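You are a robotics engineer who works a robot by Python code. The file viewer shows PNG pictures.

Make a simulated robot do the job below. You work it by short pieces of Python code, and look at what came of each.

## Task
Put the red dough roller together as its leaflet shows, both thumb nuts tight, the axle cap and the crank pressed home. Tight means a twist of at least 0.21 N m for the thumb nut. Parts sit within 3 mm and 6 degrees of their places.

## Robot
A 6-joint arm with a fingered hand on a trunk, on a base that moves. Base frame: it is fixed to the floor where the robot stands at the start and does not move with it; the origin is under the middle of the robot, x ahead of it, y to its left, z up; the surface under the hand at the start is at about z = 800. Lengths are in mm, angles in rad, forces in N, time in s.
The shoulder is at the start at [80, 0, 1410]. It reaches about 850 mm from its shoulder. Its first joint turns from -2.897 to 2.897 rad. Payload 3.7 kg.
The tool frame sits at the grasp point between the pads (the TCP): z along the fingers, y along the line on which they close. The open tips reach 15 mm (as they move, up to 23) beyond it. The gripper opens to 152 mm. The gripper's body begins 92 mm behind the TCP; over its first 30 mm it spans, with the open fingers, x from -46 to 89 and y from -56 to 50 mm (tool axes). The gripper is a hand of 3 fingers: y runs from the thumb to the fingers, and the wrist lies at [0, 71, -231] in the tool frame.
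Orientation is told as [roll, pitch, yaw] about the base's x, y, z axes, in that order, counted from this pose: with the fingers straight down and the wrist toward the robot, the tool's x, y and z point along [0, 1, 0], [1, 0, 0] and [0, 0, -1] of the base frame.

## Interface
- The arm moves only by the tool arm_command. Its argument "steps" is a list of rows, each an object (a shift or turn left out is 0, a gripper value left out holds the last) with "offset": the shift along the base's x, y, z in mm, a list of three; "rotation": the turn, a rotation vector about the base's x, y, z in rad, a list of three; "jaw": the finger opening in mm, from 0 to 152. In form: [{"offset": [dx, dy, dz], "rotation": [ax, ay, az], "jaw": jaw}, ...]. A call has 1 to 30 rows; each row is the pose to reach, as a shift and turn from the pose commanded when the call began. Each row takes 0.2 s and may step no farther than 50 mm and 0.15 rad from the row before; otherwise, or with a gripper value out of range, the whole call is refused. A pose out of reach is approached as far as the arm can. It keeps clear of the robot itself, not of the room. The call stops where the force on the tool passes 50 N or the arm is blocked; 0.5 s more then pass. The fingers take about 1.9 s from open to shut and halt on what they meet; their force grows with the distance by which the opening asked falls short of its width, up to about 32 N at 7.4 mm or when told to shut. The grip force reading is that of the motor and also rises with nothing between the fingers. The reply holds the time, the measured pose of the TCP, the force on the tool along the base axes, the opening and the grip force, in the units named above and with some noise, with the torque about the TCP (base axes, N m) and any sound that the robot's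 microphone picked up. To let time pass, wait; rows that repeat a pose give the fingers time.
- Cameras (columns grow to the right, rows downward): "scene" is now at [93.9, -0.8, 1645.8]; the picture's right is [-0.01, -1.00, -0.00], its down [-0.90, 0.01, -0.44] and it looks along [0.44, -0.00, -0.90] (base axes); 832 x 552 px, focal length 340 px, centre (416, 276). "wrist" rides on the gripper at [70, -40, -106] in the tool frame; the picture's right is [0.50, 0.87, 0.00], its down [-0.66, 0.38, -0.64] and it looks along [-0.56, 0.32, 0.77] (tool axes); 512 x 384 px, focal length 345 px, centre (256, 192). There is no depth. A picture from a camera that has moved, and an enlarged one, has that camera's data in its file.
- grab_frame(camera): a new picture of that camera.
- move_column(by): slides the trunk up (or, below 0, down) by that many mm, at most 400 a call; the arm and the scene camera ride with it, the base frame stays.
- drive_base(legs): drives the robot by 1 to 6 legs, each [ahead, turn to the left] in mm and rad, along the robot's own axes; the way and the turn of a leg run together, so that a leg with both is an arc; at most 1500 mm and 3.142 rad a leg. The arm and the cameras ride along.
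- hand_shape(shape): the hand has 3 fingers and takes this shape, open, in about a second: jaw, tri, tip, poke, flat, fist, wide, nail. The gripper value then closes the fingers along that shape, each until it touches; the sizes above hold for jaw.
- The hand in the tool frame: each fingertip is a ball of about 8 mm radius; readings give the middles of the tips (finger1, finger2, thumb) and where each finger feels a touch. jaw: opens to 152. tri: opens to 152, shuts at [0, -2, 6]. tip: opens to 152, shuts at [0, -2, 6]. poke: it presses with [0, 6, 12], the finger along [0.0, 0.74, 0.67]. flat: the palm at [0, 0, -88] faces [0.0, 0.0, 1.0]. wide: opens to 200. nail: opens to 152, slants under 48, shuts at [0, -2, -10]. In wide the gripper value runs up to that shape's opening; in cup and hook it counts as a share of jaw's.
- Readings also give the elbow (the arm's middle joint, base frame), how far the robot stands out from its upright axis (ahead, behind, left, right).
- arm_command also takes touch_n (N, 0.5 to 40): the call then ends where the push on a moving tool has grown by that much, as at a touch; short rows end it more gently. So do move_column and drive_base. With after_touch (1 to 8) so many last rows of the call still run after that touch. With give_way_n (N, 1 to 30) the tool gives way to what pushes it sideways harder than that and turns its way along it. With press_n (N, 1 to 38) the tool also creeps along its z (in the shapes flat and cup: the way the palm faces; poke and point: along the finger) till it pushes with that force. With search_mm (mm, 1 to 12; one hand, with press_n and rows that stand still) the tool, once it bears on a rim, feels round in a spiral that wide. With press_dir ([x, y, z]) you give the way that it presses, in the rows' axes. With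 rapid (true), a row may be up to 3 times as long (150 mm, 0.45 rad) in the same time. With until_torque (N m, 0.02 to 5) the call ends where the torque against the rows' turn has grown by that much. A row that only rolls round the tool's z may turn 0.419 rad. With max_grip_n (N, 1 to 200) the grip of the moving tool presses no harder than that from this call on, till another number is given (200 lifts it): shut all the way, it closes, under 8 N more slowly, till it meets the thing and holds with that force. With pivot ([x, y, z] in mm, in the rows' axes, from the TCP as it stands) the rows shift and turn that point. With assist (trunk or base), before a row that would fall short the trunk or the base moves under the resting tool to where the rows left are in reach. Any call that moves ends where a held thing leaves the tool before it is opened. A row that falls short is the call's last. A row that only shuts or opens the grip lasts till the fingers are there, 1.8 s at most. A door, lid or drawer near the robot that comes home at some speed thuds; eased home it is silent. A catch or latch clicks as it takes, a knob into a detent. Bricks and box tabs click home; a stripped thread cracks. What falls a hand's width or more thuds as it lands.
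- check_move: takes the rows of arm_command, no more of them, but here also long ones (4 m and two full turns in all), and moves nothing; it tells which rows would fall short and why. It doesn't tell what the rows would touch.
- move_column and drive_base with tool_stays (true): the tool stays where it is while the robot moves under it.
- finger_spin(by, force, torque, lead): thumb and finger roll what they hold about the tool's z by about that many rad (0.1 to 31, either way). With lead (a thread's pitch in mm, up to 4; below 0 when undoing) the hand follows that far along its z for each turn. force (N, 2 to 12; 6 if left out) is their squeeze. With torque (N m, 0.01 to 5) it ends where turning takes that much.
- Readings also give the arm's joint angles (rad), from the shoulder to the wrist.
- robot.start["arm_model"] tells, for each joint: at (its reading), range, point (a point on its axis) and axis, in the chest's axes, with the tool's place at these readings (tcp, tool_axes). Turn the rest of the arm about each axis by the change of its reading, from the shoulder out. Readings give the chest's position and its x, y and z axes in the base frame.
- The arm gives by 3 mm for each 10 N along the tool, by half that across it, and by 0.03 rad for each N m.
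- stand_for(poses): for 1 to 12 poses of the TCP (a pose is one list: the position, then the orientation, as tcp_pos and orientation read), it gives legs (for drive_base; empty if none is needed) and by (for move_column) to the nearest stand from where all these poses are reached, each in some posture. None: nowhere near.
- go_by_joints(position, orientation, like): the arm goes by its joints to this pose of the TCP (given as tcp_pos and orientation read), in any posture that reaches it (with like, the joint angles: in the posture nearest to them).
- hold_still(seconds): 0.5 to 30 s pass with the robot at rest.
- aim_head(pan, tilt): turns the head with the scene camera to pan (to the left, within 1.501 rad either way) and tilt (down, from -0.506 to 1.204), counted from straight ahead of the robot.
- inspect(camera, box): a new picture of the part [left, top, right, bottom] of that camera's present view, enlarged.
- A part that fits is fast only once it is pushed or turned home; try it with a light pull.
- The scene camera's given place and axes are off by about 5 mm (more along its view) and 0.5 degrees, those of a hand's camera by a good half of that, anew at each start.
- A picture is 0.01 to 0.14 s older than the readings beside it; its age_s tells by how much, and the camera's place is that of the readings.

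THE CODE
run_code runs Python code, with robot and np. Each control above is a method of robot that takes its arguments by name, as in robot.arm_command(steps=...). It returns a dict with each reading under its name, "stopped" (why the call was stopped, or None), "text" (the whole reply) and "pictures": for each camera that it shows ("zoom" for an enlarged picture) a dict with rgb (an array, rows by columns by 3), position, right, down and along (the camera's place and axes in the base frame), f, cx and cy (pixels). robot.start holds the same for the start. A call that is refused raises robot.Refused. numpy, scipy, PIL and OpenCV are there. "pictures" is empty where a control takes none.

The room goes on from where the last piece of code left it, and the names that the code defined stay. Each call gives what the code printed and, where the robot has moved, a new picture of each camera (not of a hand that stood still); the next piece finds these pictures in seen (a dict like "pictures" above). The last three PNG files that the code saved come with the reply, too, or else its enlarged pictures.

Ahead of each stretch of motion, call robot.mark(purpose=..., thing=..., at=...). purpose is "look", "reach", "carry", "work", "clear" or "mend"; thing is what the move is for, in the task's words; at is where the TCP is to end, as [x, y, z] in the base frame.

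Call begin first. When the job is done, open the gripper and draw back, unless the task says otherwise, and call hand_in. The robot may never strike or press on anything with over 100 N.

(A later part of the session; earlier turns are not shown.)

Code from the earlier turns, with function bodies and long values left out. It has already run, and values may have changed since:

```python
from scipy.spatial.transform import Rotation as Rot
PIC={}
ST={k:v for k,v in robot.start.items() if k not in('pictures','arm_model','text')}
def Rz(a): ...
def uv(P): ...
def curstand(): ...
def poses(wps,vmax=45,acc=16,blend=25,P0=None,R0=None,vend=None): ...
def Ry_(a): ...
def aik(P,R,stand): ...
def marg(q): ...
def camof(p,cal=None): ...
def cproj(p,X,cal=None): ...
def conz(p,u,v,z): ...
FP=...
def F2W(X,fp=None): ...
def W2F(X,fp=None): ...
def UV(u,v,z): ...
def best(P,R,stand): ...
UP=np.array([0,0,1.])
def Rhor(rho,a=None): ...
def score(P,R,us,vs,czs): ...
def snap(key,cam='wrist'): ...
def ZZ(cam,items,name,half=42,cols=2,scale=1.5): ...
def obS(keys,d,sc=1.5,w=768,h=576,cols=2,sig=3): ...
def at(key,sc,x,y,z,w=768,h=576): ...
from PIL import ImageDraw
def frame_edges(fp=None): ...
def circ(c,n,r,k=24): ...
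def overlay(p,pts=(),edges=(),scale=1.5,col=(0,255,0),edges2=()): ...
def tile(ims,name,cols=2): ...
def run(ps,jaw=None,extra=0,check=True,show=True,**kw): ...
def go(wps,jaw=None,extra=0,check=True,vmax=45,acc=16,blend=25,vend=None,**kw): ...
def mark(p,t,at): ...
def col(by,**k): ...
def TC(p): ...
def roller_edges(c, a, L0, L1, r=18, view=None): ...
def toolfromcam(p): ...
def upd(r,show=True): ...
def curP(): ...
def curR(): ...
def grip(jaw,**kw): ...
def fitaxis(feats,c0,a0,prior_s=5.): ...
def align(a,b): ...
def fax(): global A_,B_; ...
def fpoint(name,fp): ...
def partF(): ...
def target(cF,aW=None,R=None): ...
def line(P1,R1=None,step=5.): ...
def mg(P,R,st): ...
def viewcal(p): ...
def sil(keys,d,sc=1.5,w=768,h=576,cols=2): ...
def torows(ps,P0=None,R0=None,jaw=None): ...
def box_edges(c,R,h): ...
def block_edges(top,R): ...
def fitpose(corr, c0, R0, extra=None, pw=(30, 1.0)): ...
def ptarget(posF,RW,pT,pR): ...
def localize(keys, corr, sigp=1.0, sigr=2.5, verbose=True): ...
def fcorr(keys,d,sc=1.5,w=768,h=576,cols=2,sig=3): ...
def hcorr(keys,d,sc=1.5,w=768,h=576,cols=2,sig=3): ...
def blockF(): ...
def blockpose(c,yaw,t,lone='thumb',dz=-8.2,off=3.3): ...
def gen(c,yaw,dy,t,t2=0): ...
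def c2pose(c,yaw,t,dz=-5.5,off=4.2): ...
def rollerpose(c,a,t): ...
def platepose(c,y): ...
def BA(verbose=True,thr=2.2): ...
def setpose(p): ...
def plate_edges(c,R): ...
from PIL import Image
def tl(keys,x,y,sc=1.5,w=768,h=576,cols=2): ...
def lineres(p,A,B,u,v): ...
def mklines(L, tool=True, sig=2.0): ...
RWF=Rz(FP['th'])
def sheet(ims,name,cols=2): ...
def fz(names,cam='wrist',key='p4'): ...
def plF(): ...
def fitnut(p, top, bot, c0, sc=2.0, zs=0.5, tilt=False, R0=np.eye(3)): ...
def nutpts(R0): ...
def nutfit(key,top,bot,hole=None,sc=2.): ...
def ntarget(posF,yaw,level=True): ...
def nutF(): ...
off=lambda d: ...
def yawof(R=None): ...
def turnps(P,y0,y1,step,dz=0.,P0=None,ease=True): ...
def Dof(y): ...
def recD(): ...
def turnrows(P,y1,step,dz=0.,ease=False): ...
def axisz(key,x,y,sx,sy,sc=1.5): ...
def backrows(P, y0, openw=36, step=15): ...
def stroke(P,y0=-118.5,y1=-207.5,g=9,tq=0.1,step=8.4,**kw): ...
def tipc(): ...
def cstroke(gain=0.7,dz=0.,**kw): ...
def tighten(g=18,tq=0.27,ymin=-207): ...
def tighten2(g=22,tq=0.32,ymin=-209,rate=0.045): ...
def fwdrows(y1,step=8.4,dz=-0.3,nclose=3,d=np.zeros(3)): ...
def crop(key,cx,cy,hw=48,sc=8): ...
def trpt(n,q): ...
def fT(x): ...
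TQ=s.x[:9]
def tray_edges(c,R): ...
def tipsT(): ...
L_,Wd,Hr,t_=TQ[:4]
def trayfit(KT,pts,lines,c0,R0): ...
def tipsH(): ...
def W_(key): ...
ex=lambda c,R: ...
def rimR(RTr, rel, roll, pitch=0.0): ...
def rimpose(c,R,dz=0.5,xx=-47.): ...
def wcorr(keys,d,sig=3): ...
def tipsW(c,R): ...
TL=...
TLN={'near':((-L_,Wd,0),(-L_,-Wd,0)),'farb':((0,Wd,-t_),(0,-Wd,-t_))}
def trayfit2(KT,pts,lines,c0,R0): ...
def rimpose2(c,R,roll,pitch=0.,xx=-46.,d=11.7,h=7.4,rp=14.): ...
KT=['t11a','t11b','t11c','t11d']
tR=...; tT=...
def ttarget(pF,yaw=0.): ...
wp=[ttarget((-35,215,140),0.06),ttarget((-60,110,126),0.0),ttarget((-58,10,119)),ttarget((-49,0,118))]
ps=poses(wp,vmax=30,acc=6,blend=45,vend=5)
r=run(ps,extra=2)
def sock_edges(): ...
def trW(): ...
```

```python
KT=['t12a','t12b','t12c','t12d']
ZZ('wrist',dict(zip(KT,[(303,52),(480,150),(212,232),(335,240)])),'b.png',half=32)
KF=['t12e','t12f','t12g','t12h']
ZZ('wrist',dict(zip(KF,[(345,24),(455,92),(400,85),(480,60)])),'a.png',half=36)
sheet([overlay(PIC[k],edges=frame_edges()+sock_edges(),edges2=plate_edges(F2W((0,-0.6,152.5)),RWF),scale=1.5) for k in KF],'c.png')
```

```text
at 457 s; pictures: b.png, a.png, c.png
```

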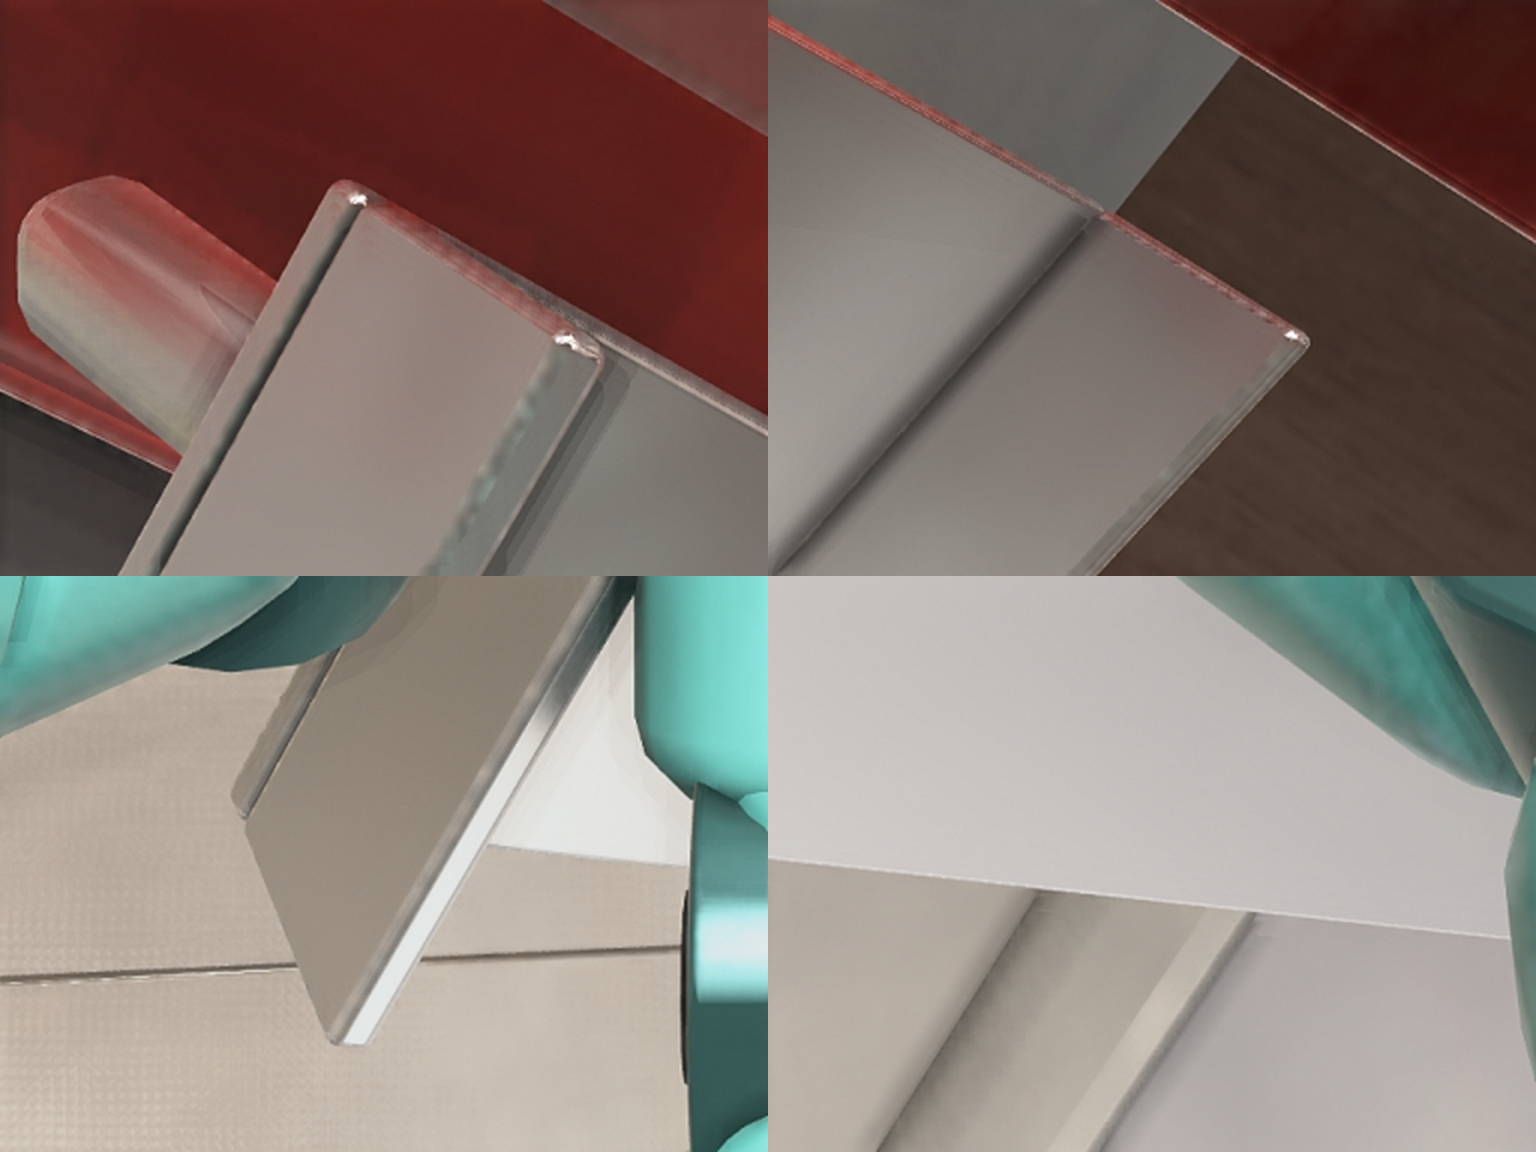

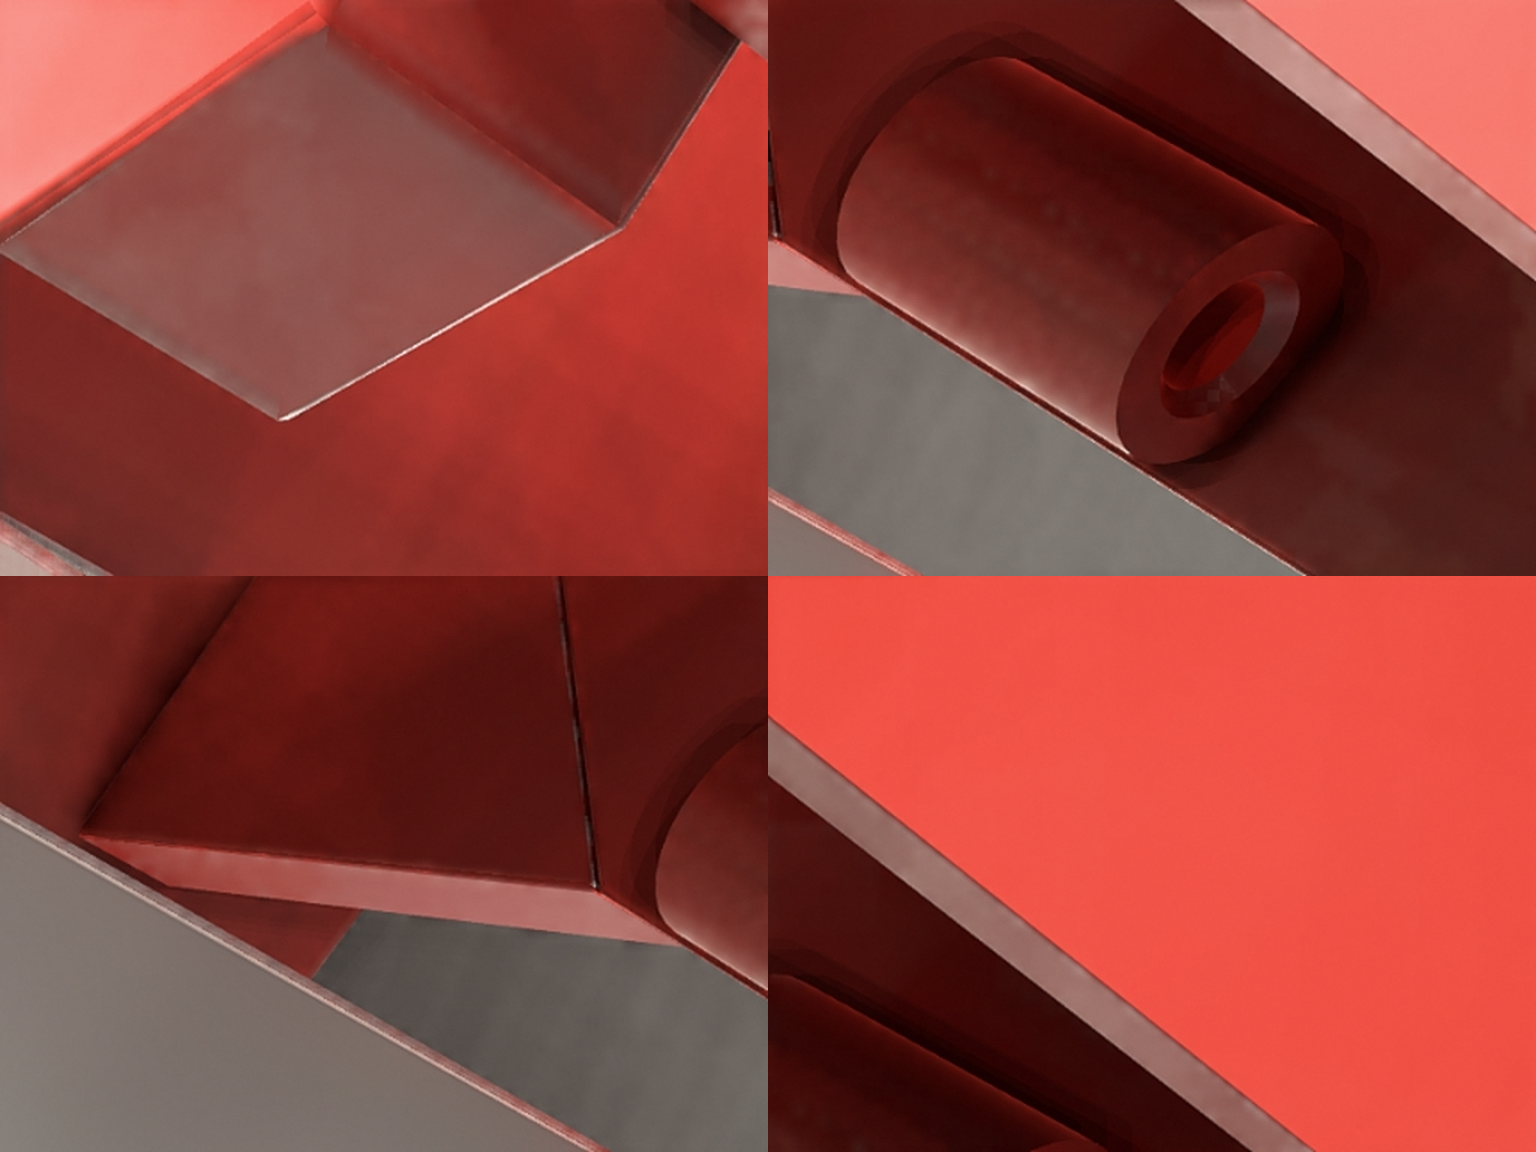

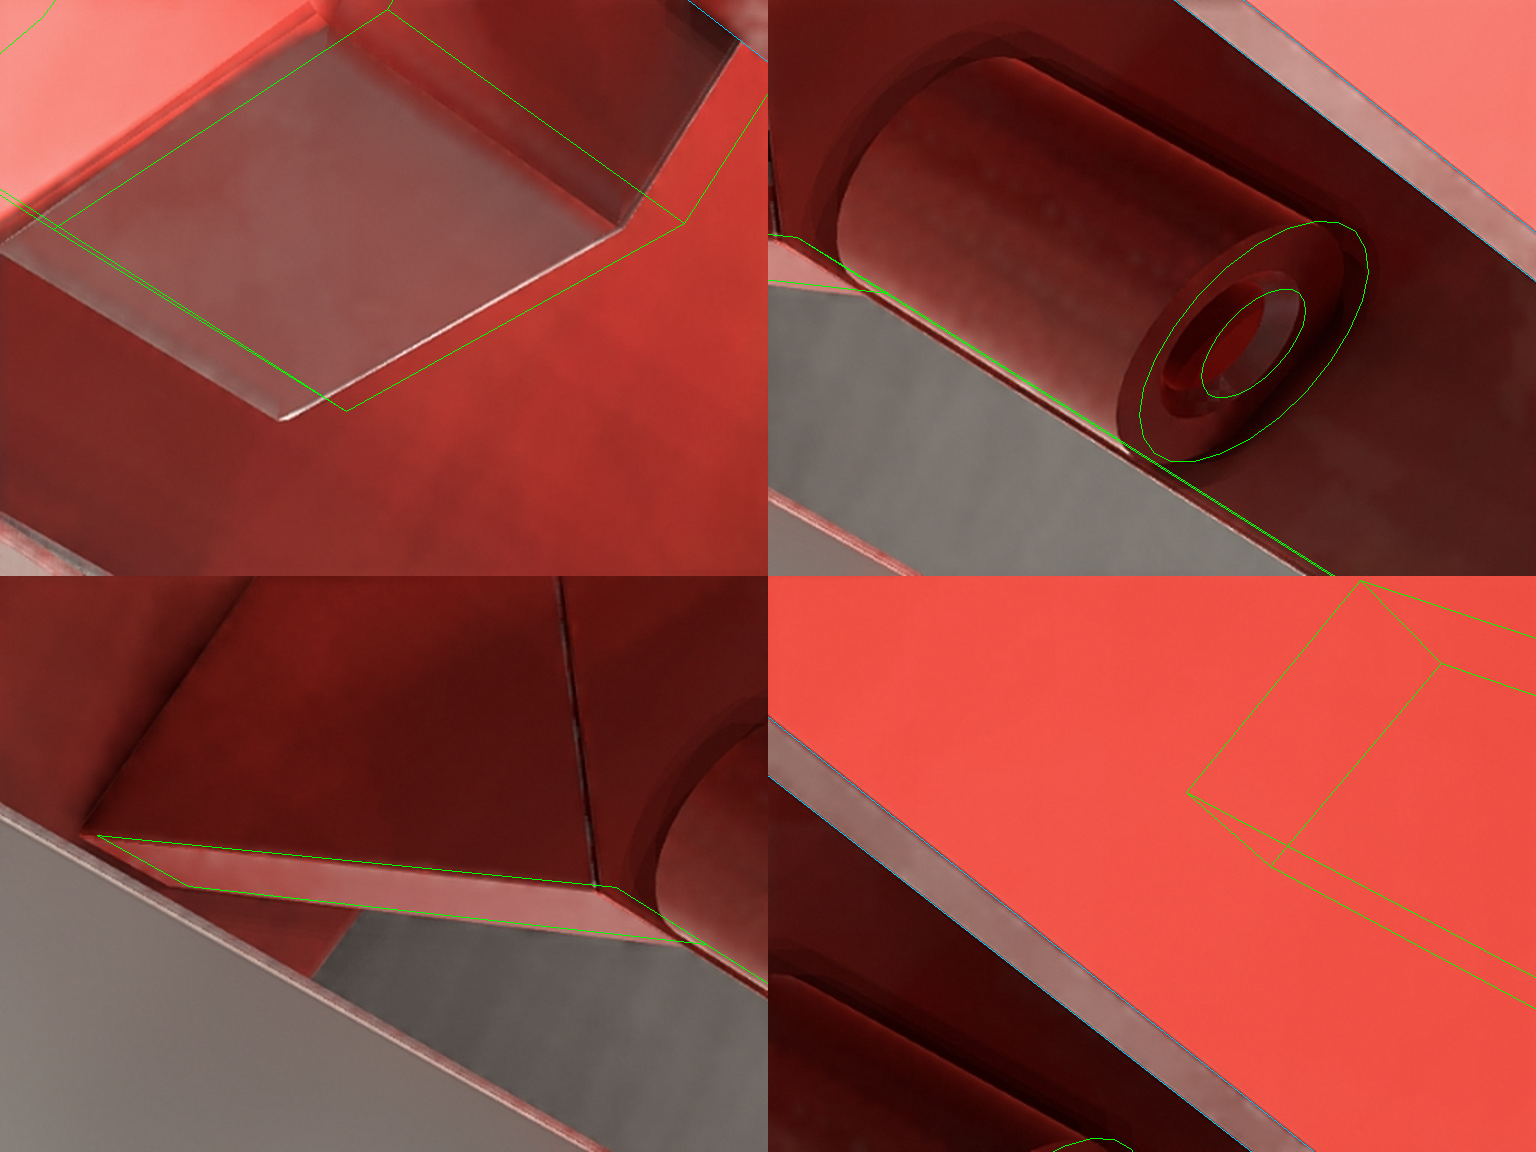

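```python
corr=fcorr(KF,[('F.L.ch.i.n',(279,422)),('F.L.top.i.n',(622,230)),('F.R.sock',(1230,343)),('F.R.knee.i.n',(596,888)),('F.R.foot.i.n',(80,834))],sig=4)+fcorr(KF,[('F.L.top.o.n',(320,18))],sig=8)
localize(KF,corr)
tT,tR=trayfit2(KT,[('ftL',(562,339)),('fbL',(339,180)),('ftR',(1311,342)),('fiR',(1097,215)),('ntL',(328,1041)),('nbL',(230,793))],[('near',(770,858)),('near',(1506,939)),('near',(685,865))],tT,tR)
def trF():
    c,R=trW(); print('origin',W2F(c).round(1),'ypr',np.degrees(Rot.from_matrix(RWF.T@R).as_euler('ZYX')).round(1),'tipL',W2F(c+R@trpt('tipL',TQ)).round(1),'tipR',W2F(c+R@trpt('tipR',TQ)).round(1))
trF()
```

```text
view res [ 1.6 -0.7 -0.7  0.4 -0.   0.4 -0.2 -0.1 -0.4  0.2 -0.6 -0. ] err [ 1.9 -0.5  0.3 -1.1 -1.2  1.1] shift [ 0.96 -1.5   0.16]
res [ 0.4 -0.3 -0.3  0.5  0.   0.6 -0.  -1.  -0.2 -0.4  0.  -0.4  0.1  0.1  0.6] sd [0.115 0.13  0.235 0.002 0.002 0.001]
in hand [42.9 59.9 45.2] world [424.4 -60.3 925.1] yaw,pitch,roll [-28.1   1.9   0.9]
tips [[-42.5  65.6  10.9]
 [-53.8  65.6   9.5]
 [-47.8  76.8   5.4]]
origin [-48.2  -1.1 116. ] ypr [-0.7  1.9  0.9] tipL [-54.8  67.8  94.9] tipR [-56.5 -69.   92.7]
at 457 s; pictures: none, as the robot has not moved
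```

```python
def ttarget(pF,yaw=0.,pitch=0.,roll=0.): return ptarget(pF,RWF@Rot.from_euler('ZYX',np.radians([yaw,pitch,roll])).as_matrix(),tT,tR)
wp=[ttarget((-45,0,118.5),0,-0.3,-0.3),ttarget((-25.1,0,118),0,-0.5,-0.5)]
ps=[wp[0]]+[(wp[0][0]+(wp[1][0]-wp[0][0])*k/4,wp[1][1]) for k in range(1,5)]
r=run(ps,extra=0,touch_n=3)
snap('t13')
KT=['t13a','t13b','t13c','t13d']
ZZ('wrist',dict(zip(KT,[(303,52),(480,150),(212,232),(335,240)])),'b.png',half=32)
overlay(PIC['t13'],edges=frame_edges()+sock_edges(),edges2=tray_edges(*trW()),scale=2.5).save('c.png')
c=[cproj(PIC['t13'],F2W(fpoint(n,FP)))[0] for n in ('F.L.ch.o.n','F.L.top.i.n','F.L.knee.o.n','F.L.foot.o.n')]; print(c)
KF=['t13e','t13f','t13g','t13h']
ZZ('wrist',dict(zip(KF,c)),'a.png',half=36)
```

```text
t 458.5 stop: None | P [ 398.1 -103.1  938.8] ori [ 0.194 -0.364 -2.077] F [-0.1, 0.5, -2.8] T [0.14, -0.08, -0.01] w 2.4 gf 22.2
    {'touch': [[2.6, -0.2, 5.2], [-2.8, 0.3, 3.1], [0.1, -5.5, 7.3]], "joints allow a turn about the tool's z of": [1.396, -0.349]}
[array([282.069,  90.049]), array([335.278,  89.902]), array([203.904,  19.092]), array([171.385,  26.956])]
at 459 s; pictures: scene, wrist, b.png, c.png, a.png
```

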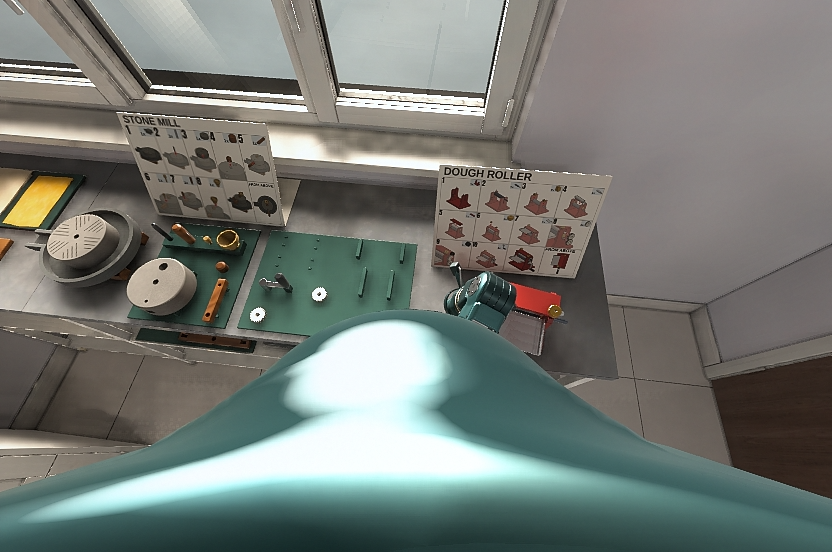

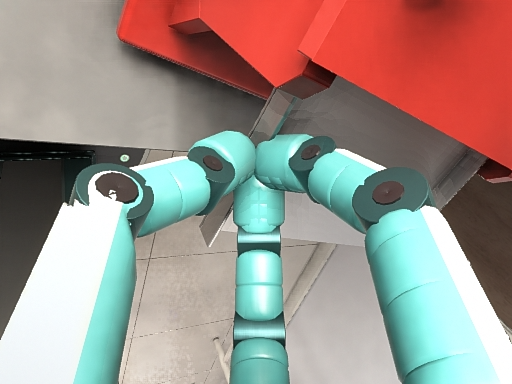

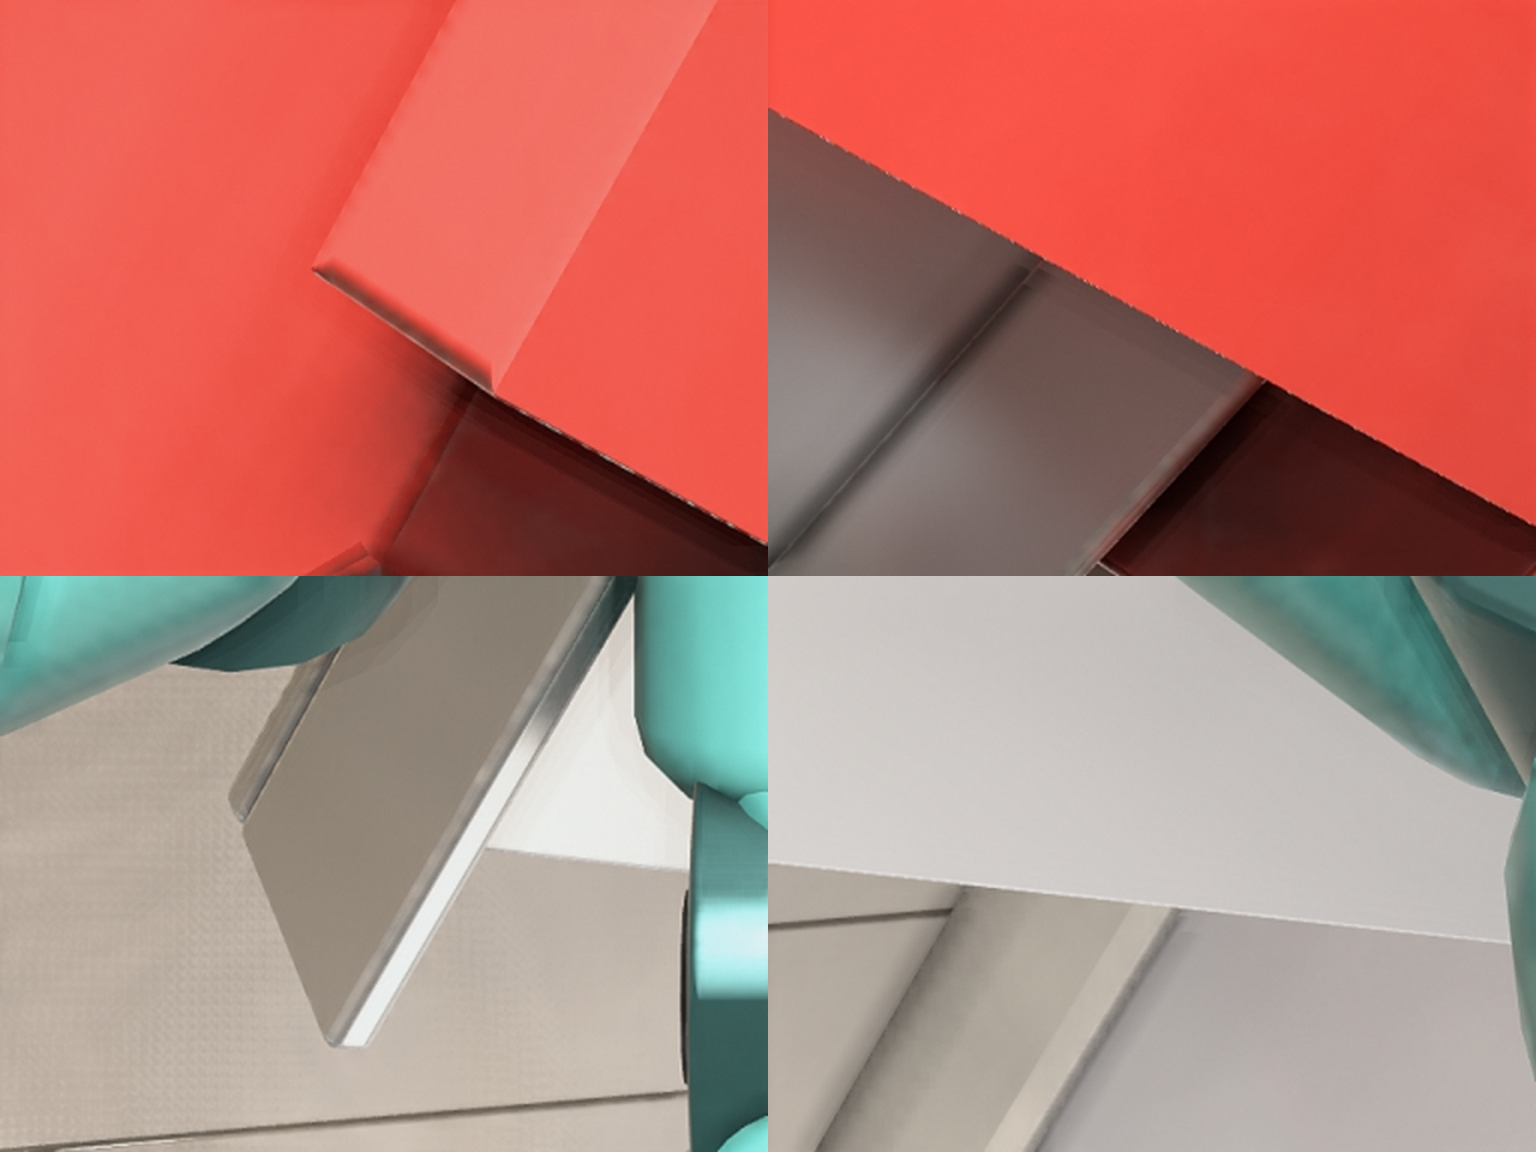

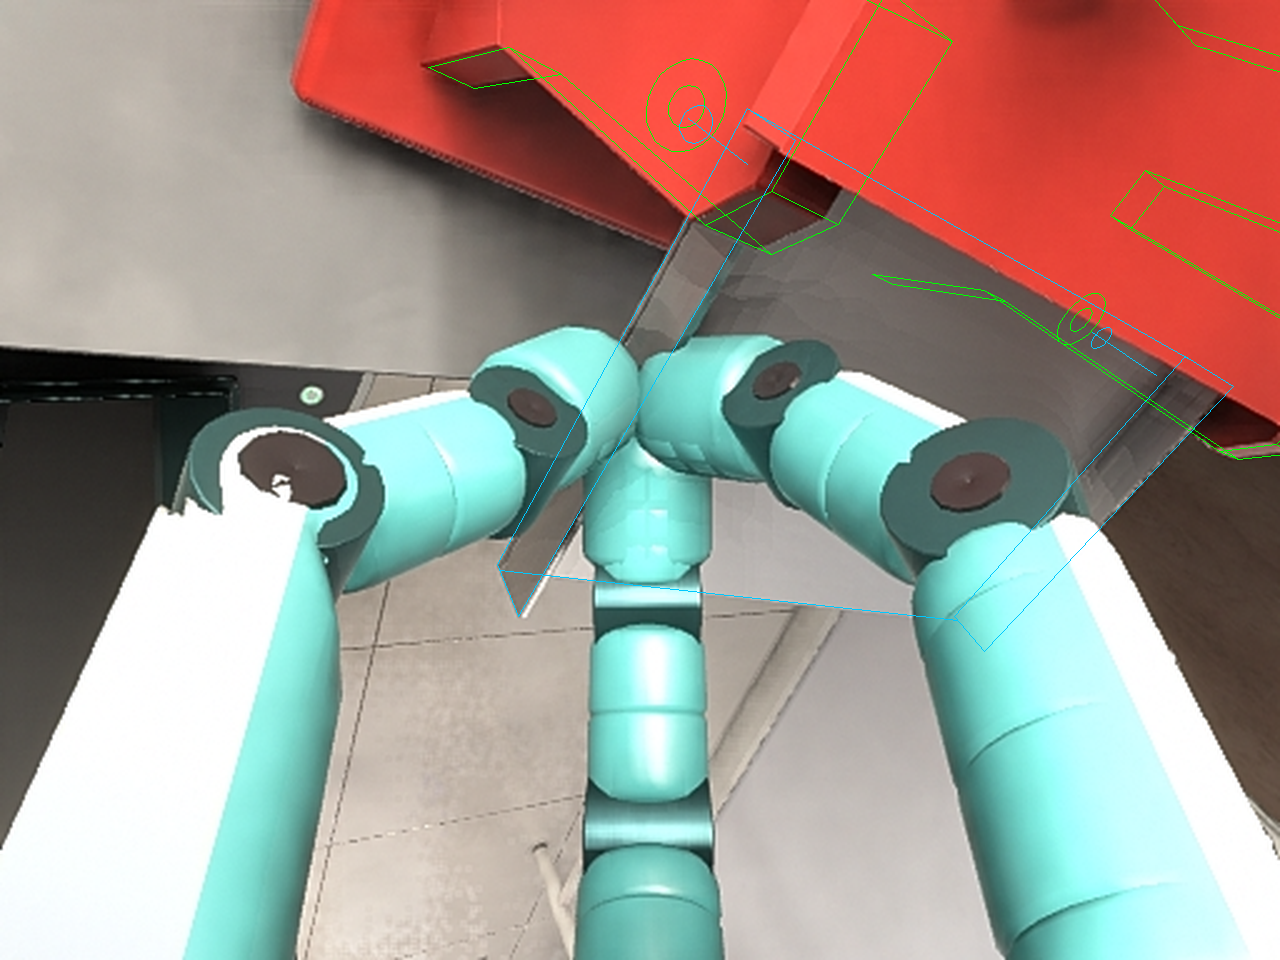

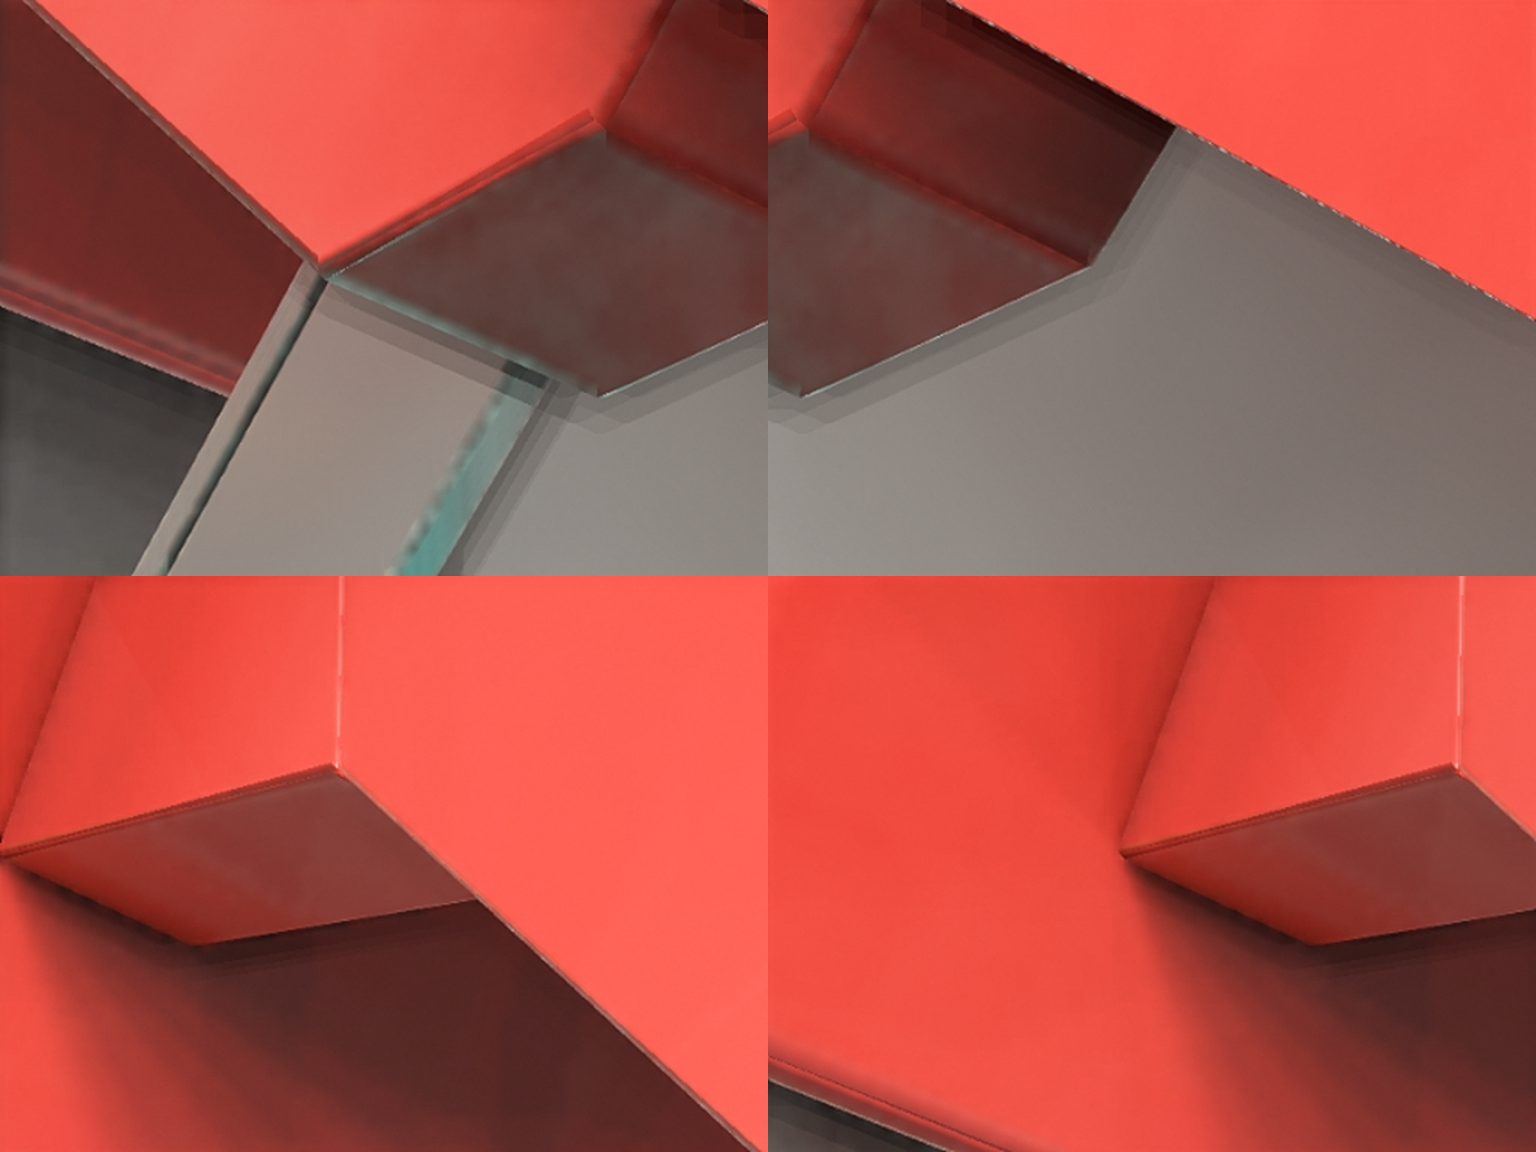

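```python
corr=fcorr(KF,[('F.L.ch.o.n',(320,272)),('F.L.ch.i.n',(600,398)),('F.L.top.o.n',(598,122)),('F.L.top.i.n',(1093,267)),('F.L.knee.o.n',(337,767)),('F.L.foot.o.n',(1122,856)),('F.L.foot.i.n',(1314,946))],sig=5)
localize(KF,corr)
TLN.update({'iR':((0,-Wd+t_,0),(-L_,-Wd+t_,0)),'oR':((0,-Wd,Hr),(-L_,-Wd,Hr)),'bL':((0,Wd,-t_),(-L_,Wd,-t_)),'tiL':((0,Wd-t_,Hr),(-L_,Wd-t_,Hr))})
def trayfit3(pts,lines,c0,R0):
    corr=sum([hcorr(K,[(TL[n],q)],sig=5) for K,n,q in pts],[])
    c,R=fitpose(corr,c0,R0,mklines([(K,q,*TLN[n]) for K,n,q in lines],sig=3),pw=(1.0,0.02))
    print('tips',np.array([R.T@(np.array(t)-c) for t in ST['fingertips']]).round(1)); return c,R
tT,tR=trayfit3([(KT,'ntL',(327,1042)),(KT,'nbL',(228,796))],[(KT,'near',(770,861)),(KT,'near',(1506,943)),(KT,'near',(683,869)),(KT,'iR',(1043,262)),(KT,'iR',(772,566)),(KT,'oR',(1267,382)),(KT,'oR',(1090,573)),(KF,'bL',(305,261)),(KF,'bL',(132,574))],tT,tR)
trF()
```

```text
view res [ 0.1 -0.2  1.2 -0.4 -0.3  0.3 -0.6  0.4  0.4  0.2 -0.6 -0.3  0.1 -0.1] err [1.8 0.5 0.2 0.4 0.8 0.4] shift [ 0.46 -1.65  0.91]
res [-0.1  0.   0.  -0.4  0.1 -0.2  0.3  0.2 -0.1 -0.1 -0.   0.2 -0.3] sd [0.687 0.291 0.462 0.003 0.006 0.004]
tips [[-42.6  65.4  10.9]
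 [-53.9  65.4   9.4]
 [-47.9  76.7   5.3]]
origin [-26.   -0.4 118.1] ypr [ 0.1 -0.4 -0.7] tipL [-32.6  67.7  94.8] tipR [-32.4 -69.1  96.4]
at 459 s; pictures: none, as the robot has not moved
```

```python
P1,R1=ttarget((-25.1,0,116.5),0,-0.2,-0.2)
ps=[(P1,R1)]+[(P1-[0,0,3.0*k],R1) for k in range(1,10)]
r=run(ps,touch_n=3.0)
trF()
snap('t14')
overlay(PIC['t14'],edges=frame_edges()+sock_edges(),edges2=tray_edges(*trW()),scale=2.5).save('c.png')
```

```text
t 461.2 stop: stopped in row 10: the force on the tool changed by as much as was asked; the commanded pose now lies on the row's line, as far along as the tool got | P [ 399.9 -104.4  914.8] ori [ 0.193 -0.355 -2.076] F [0.4, 0.1, -1.5] T [0.14, -0.04, -0.03] w 2.3 gf 22.4
    {'touch': [[3.6, -0.1, 4.1], [-3.3, -0.1, 3.6], [0.2, -5.0, 7.9]], "joints allow a turn about the tool's z of": [1.396, -0.524], 'stopped in row 10': "the force on the tool changed by as much as was asked; the commanded pose now lies on the row's line, as far along as the tool got"}
origin [-24.3   1.1  92.5] ypr [ 0.1 -0.3 -0.2] tipL [-30.9  69.4  69.7] tipR [-30.8 -67.4  70.1]
at 461 s; pictures: scene, wrist, c.png
```

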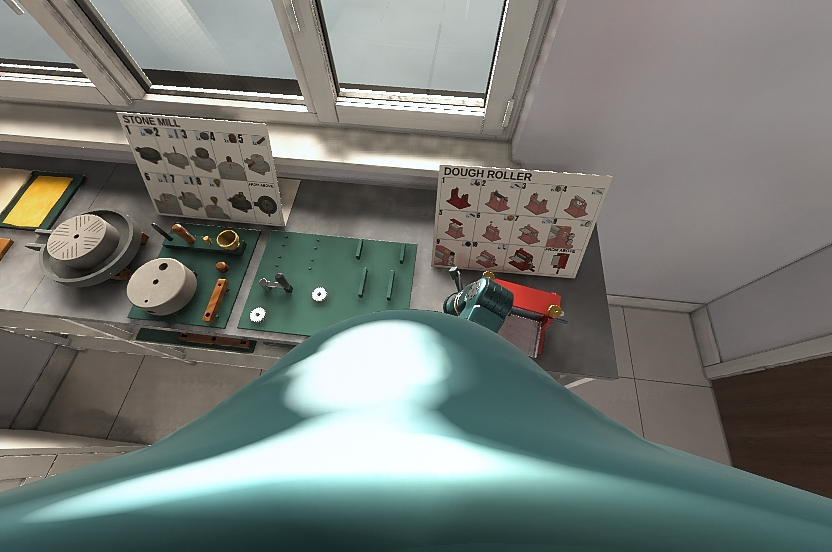

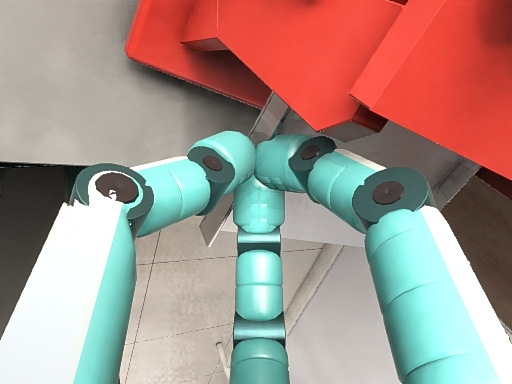

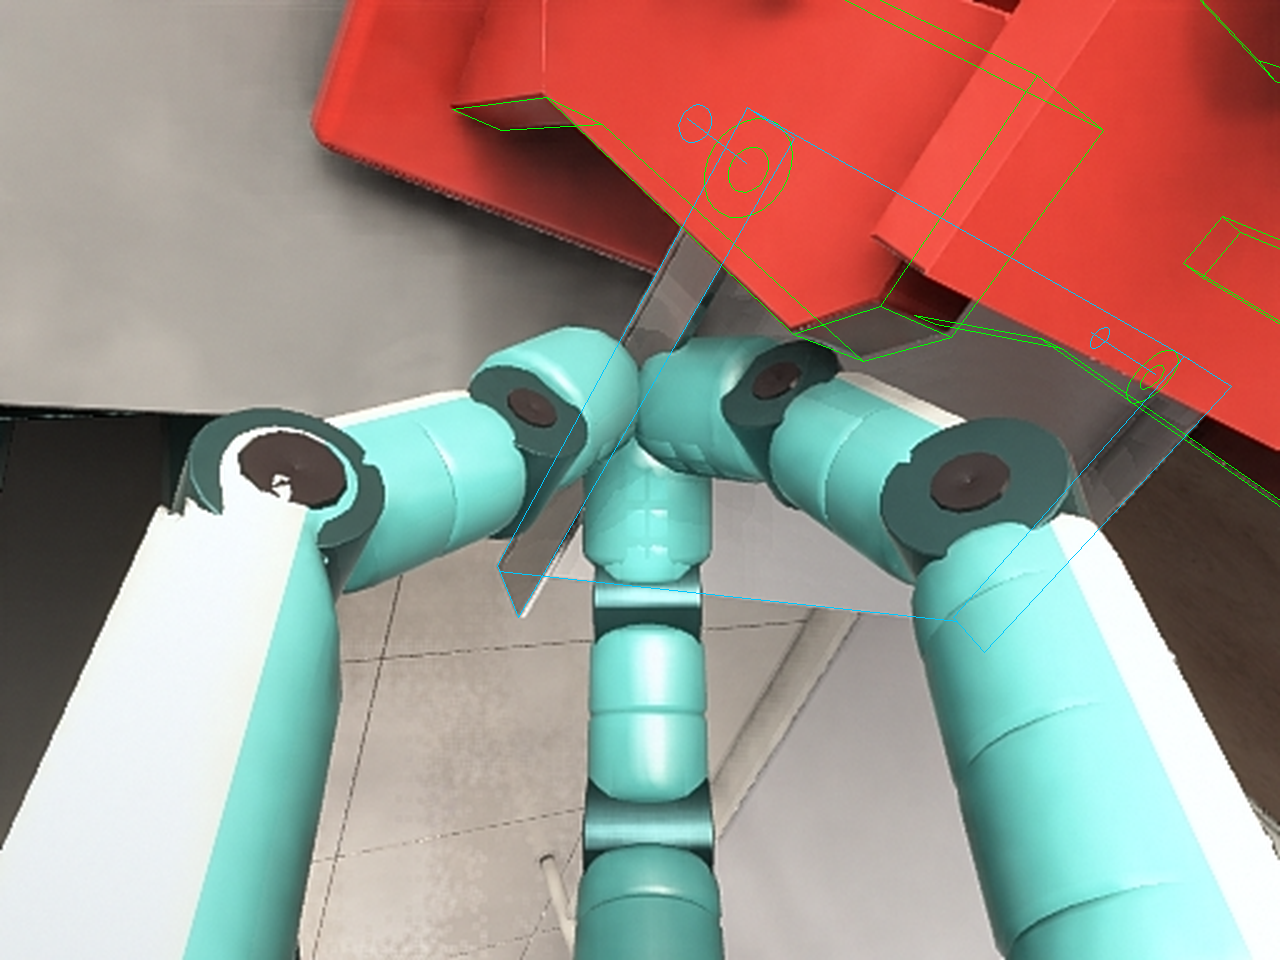

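```python
print(robot.start['arm_model'] if 'arm_model' in robot.start else None)
snap('s12n','scene')
p=PIC['s12n']
for q in [(617,379),(598,222),(610,300)]: print('table',uv(conz(p,*q,809)).round(0),W2F(conz(p,*q,809)).round(0))
for q in [(612,308),(690,318),(700,372),(830,345),(706,378),(760,470)]: print('floor',q,uv(conz(p,*q,0)).round(0))
print(ST['robot x, y, heading'],ST['chest position'],ST['stands out'],uv(np.r_[ST['robot x, y, heading'][:2],0]))
```

```text
{'at': [0.48642, 1.35438, 0.0, 0.03997, -0.33859, -2.0101, -0.53372], 'range': [[-2.86234, 2.86234], [-1.15192, 2.16421], [0.0, 0.0], [0.03491, 2.56563], [-2.86234, 2.86234], [-2.00713, 0.95993], [-3.00197, 3.00197]], 'point': [[79.9, 0.2, 98.3], [79.9, 0.1, 0.1], [168.3, -46.6, -21.9], [381.3, -159.2, -39.0], [448.7, -194.9, -88.2], [603.6, -276.7, -119.4], [558.6, -276.8, -173.0]], 'axis': [[0.0, -0.0001, -1.0], [-0.4674, -0.884, 0.0001], [0.0, 0.0, 0.0], [-0.4674, -0.884, 0.0001], [0.8703, -0.4602, -0.1754], [-0.3894, -0.8611, 0.327], [-0.643, -0.0001, -0.7658]], 'slides': [False, False, False, False, False, False, False], 'tcp': [532.8, -276.7, -349.9], 'tool_axes': [[-0.0002, 1.0, 0.0001], [1.0, 0.0002, -0.0003], [-0.0003, 0.0001, -1.0]]}
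table [ 337. -352.  809.] [ -81. -304.   -0.]
table [ 823. -364.  809.] [ 399. -226.   -0.]
table [ 555. -365.  809.] [ 137. -276.   -0.]
floor (612, 308) [ 886. -825.    0.]
floor (690, 318) [  873. -1224.     0.]
floor (700, 372) [  592. -1205.    -0.]
floor (830, 345) [  801. -1892.     0.]
floor (706, 378) [  566. -1227.     0.]
floor (760, 470) [  189. -1358.     0.]
[77.0, 115.7, -0.179] [81.3, 113.7, 1467.8] [451.0, 268.0, 304.0, 304.0] [ 40.444 133.017   0.   ]
at 461 s; pictures: none, as the robot has not moved
```

```python
thU=np.arctan2(0.-0.288,0.958)
def standS(su,sv,z,head=0.):
    # stand whose shoulder is at (su,sv), heading relative to U
    h=thU+head; S=UV(su,sv,0); return (S[0]-79.93*np.cos(h),S[1]-79.93*np.sin(h),h,z)
def allm(P,R,st):
    s=aik(P,R,st)
    return [marg(q) for q in s] if s else [-9]*4
def hm(rho,zF,st,ys=(-97,-130,-165)):
    M=np.array([allm(F2W((0,y,zF)),Rhor(np.radians(rho)),st) for y in ys]); m=M.min(0); return m.max(),m.argmax()
for rho in (-120,-90,-60,-40,-20,-10,0,10,20,40,60,100,130,150):
    best=[]
    for su in (60,90,120):
      for sv in range(-700,201,40):
        for z in range(1000,1481,40):
            m,i=hm(rho,79.3,standS(su,sv,z)); best.append((round(m,2),su,sv,z,int(i)))
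    best.sort(reverse=True); ok=[b for b in best if b[0]>0.1 and b[4]==0]
    print(rho,best[0],'sol0 count',len(ok),'max sv',max([b[2] for b in ok]) if ok else None,[b for b in ok if b[2]==max([b[2] for b in ok])][:3])
```

```text
-120 (np.float64(0.76), 120, -700, 1000, 0) sol0 count 154 max sv -300 [(np.float64(0.11), 120, -300, 1000, 0)]
-90 (np.float64(0.51), 120, -700, 1240, 0) sol0 count 120 max sv -460 [(np.float64(0.13), 120, -460, 1000, 0)]
-60 (np.float64(0.6), 120, -700, 1280, 0) sol0 count 125 max sv -420 [(np.float64(0.14), 120, -420, 1400, 0), (np.float64(0.11), 60, -420, 1360, 0)]
-40 (np.float64(0.7), 120, -700, 1320, 0) sol0 count 162 max sv -260 [(np.float64(0.11), 60, -260, 1360, 0)]
-20 (np.float64(0.9), 120, -700, 1320, 0) sol0 count 214 max sv -180 [(np.float64(0.11), 90, -180, 1360, 0)]
-10 (np.float64(0.97), 120, -700, 1320, 0) sol0 count 255 max sv -140 [(np.float64(0.19), 90, -140, 1360, 0), (np.float64(0.12), 60, -140, 1320, 0)]
0 (np.float64(1.05), 120, -620, 1360, 0) sol0 count 294 max sv -100 [(np.float64(0.18), 120, -100, 1360, 0), (np.float64(0.11), 90, -100, 1320, 0)]
10 (np.float64(1.15), 120, -620, 1360, 0) sol0 count 342 max sv -60 [(np.float64(0.15), 60, -60, 1280, 0), (np.float64(0.12), 120, -60, 1320, 0)]
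20 (np.float64(1.17), 90, -580, 1360, 0) sol0 count 387 max sv -20 [(np.float64(0.13), 60, -20, 1240, 0)]
40 (np.float64(1.17), 90, -580, 1360, 0) sol0 count 445 max sv 20 [(np.float64(0.12), 120, 20, 1240, 0), (np.float64(0.12), 90, 20, 1200, 0), (np.float64(0.12), 60, 20, 1160, 0)]
60 (np.float64(1.12), 120, -660, 1320, 0) sol0 count 453 max sv 60 [(np.float64(0.16), 60, 60, 1080, 0), (np.float64(0.13), 90, 60, 1120, 0), (np.float64(0.13), 60, 60, 1040, 0)]
100 (np.float64(0.99), 90, -700, 1200, 0) sol0 count 326 max sv 60 [(np.float64(0.13), 120, 60, 1000, 0)]
130 (np.float64(0.77), 60, -660, 1120, 1) sol0 count 251 max sv 20 [(np.float64(0.17), 60, 20, 1080, 0), (np.float64(0.12), 90, 20, 1080, 0)]
150 (np.float64(0.73), 90, -700, 1040, 1) sol0 count 333 max sv 20 [(np.float64(0.2), 90, 20, 1000, 0), (np.float64(0.18), 120, 20, 1000, 0), (np.float64(0.18), 60, 20, 1000, 0)]
at 461 s; pictures: none, as the robot has not moved
```

```python
import cv2
def ortho(p,z=0,u0=-1200,u1=900,v0=-1500,v1=900,s=3.):
    uu,vv=np.meshgrid(np.arange(u1,u0,-s),np.arange(v1,v0,-s),indexing='ij')
    X=uu[...,None]*UV(1,0,0)+vv[...,None]*UV(0,1,0)+np.array([0,0,z]); o,M=camof(p); Y=(X-o)@M
    x=p['cx']+p['f']*Y[...,0]/Y[...,2]; y=p['cy']+p['f']*Y[...,1]/Y[...,2]; x[Y[...,2]<1]=-9
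    im=Image.fromarray(cv2.remap(p['rgb'],x.astype('f4'),y.astype('f4'),cv2.INTER_LINEAR)); d=ImageDraw.Draw(im)
    f=lambda u,v:((v1-v)/s,(u1-u)/s)
    for v in (135,-300,-700):
        a=f(45+268,v+268);b=f(45-268,v-268); d.ellipse([*a,*b],outline=(255,255,0))
    d.line([*f(343,900),*f(343,-360),*f(830,-360)],fill=(255,0,0)); return im
sheet([ortho(PIC[k]) for k in ('t0','m3','t12','s12n')],'a.png')
```

```text
at 461 s; pictures: a.png
```

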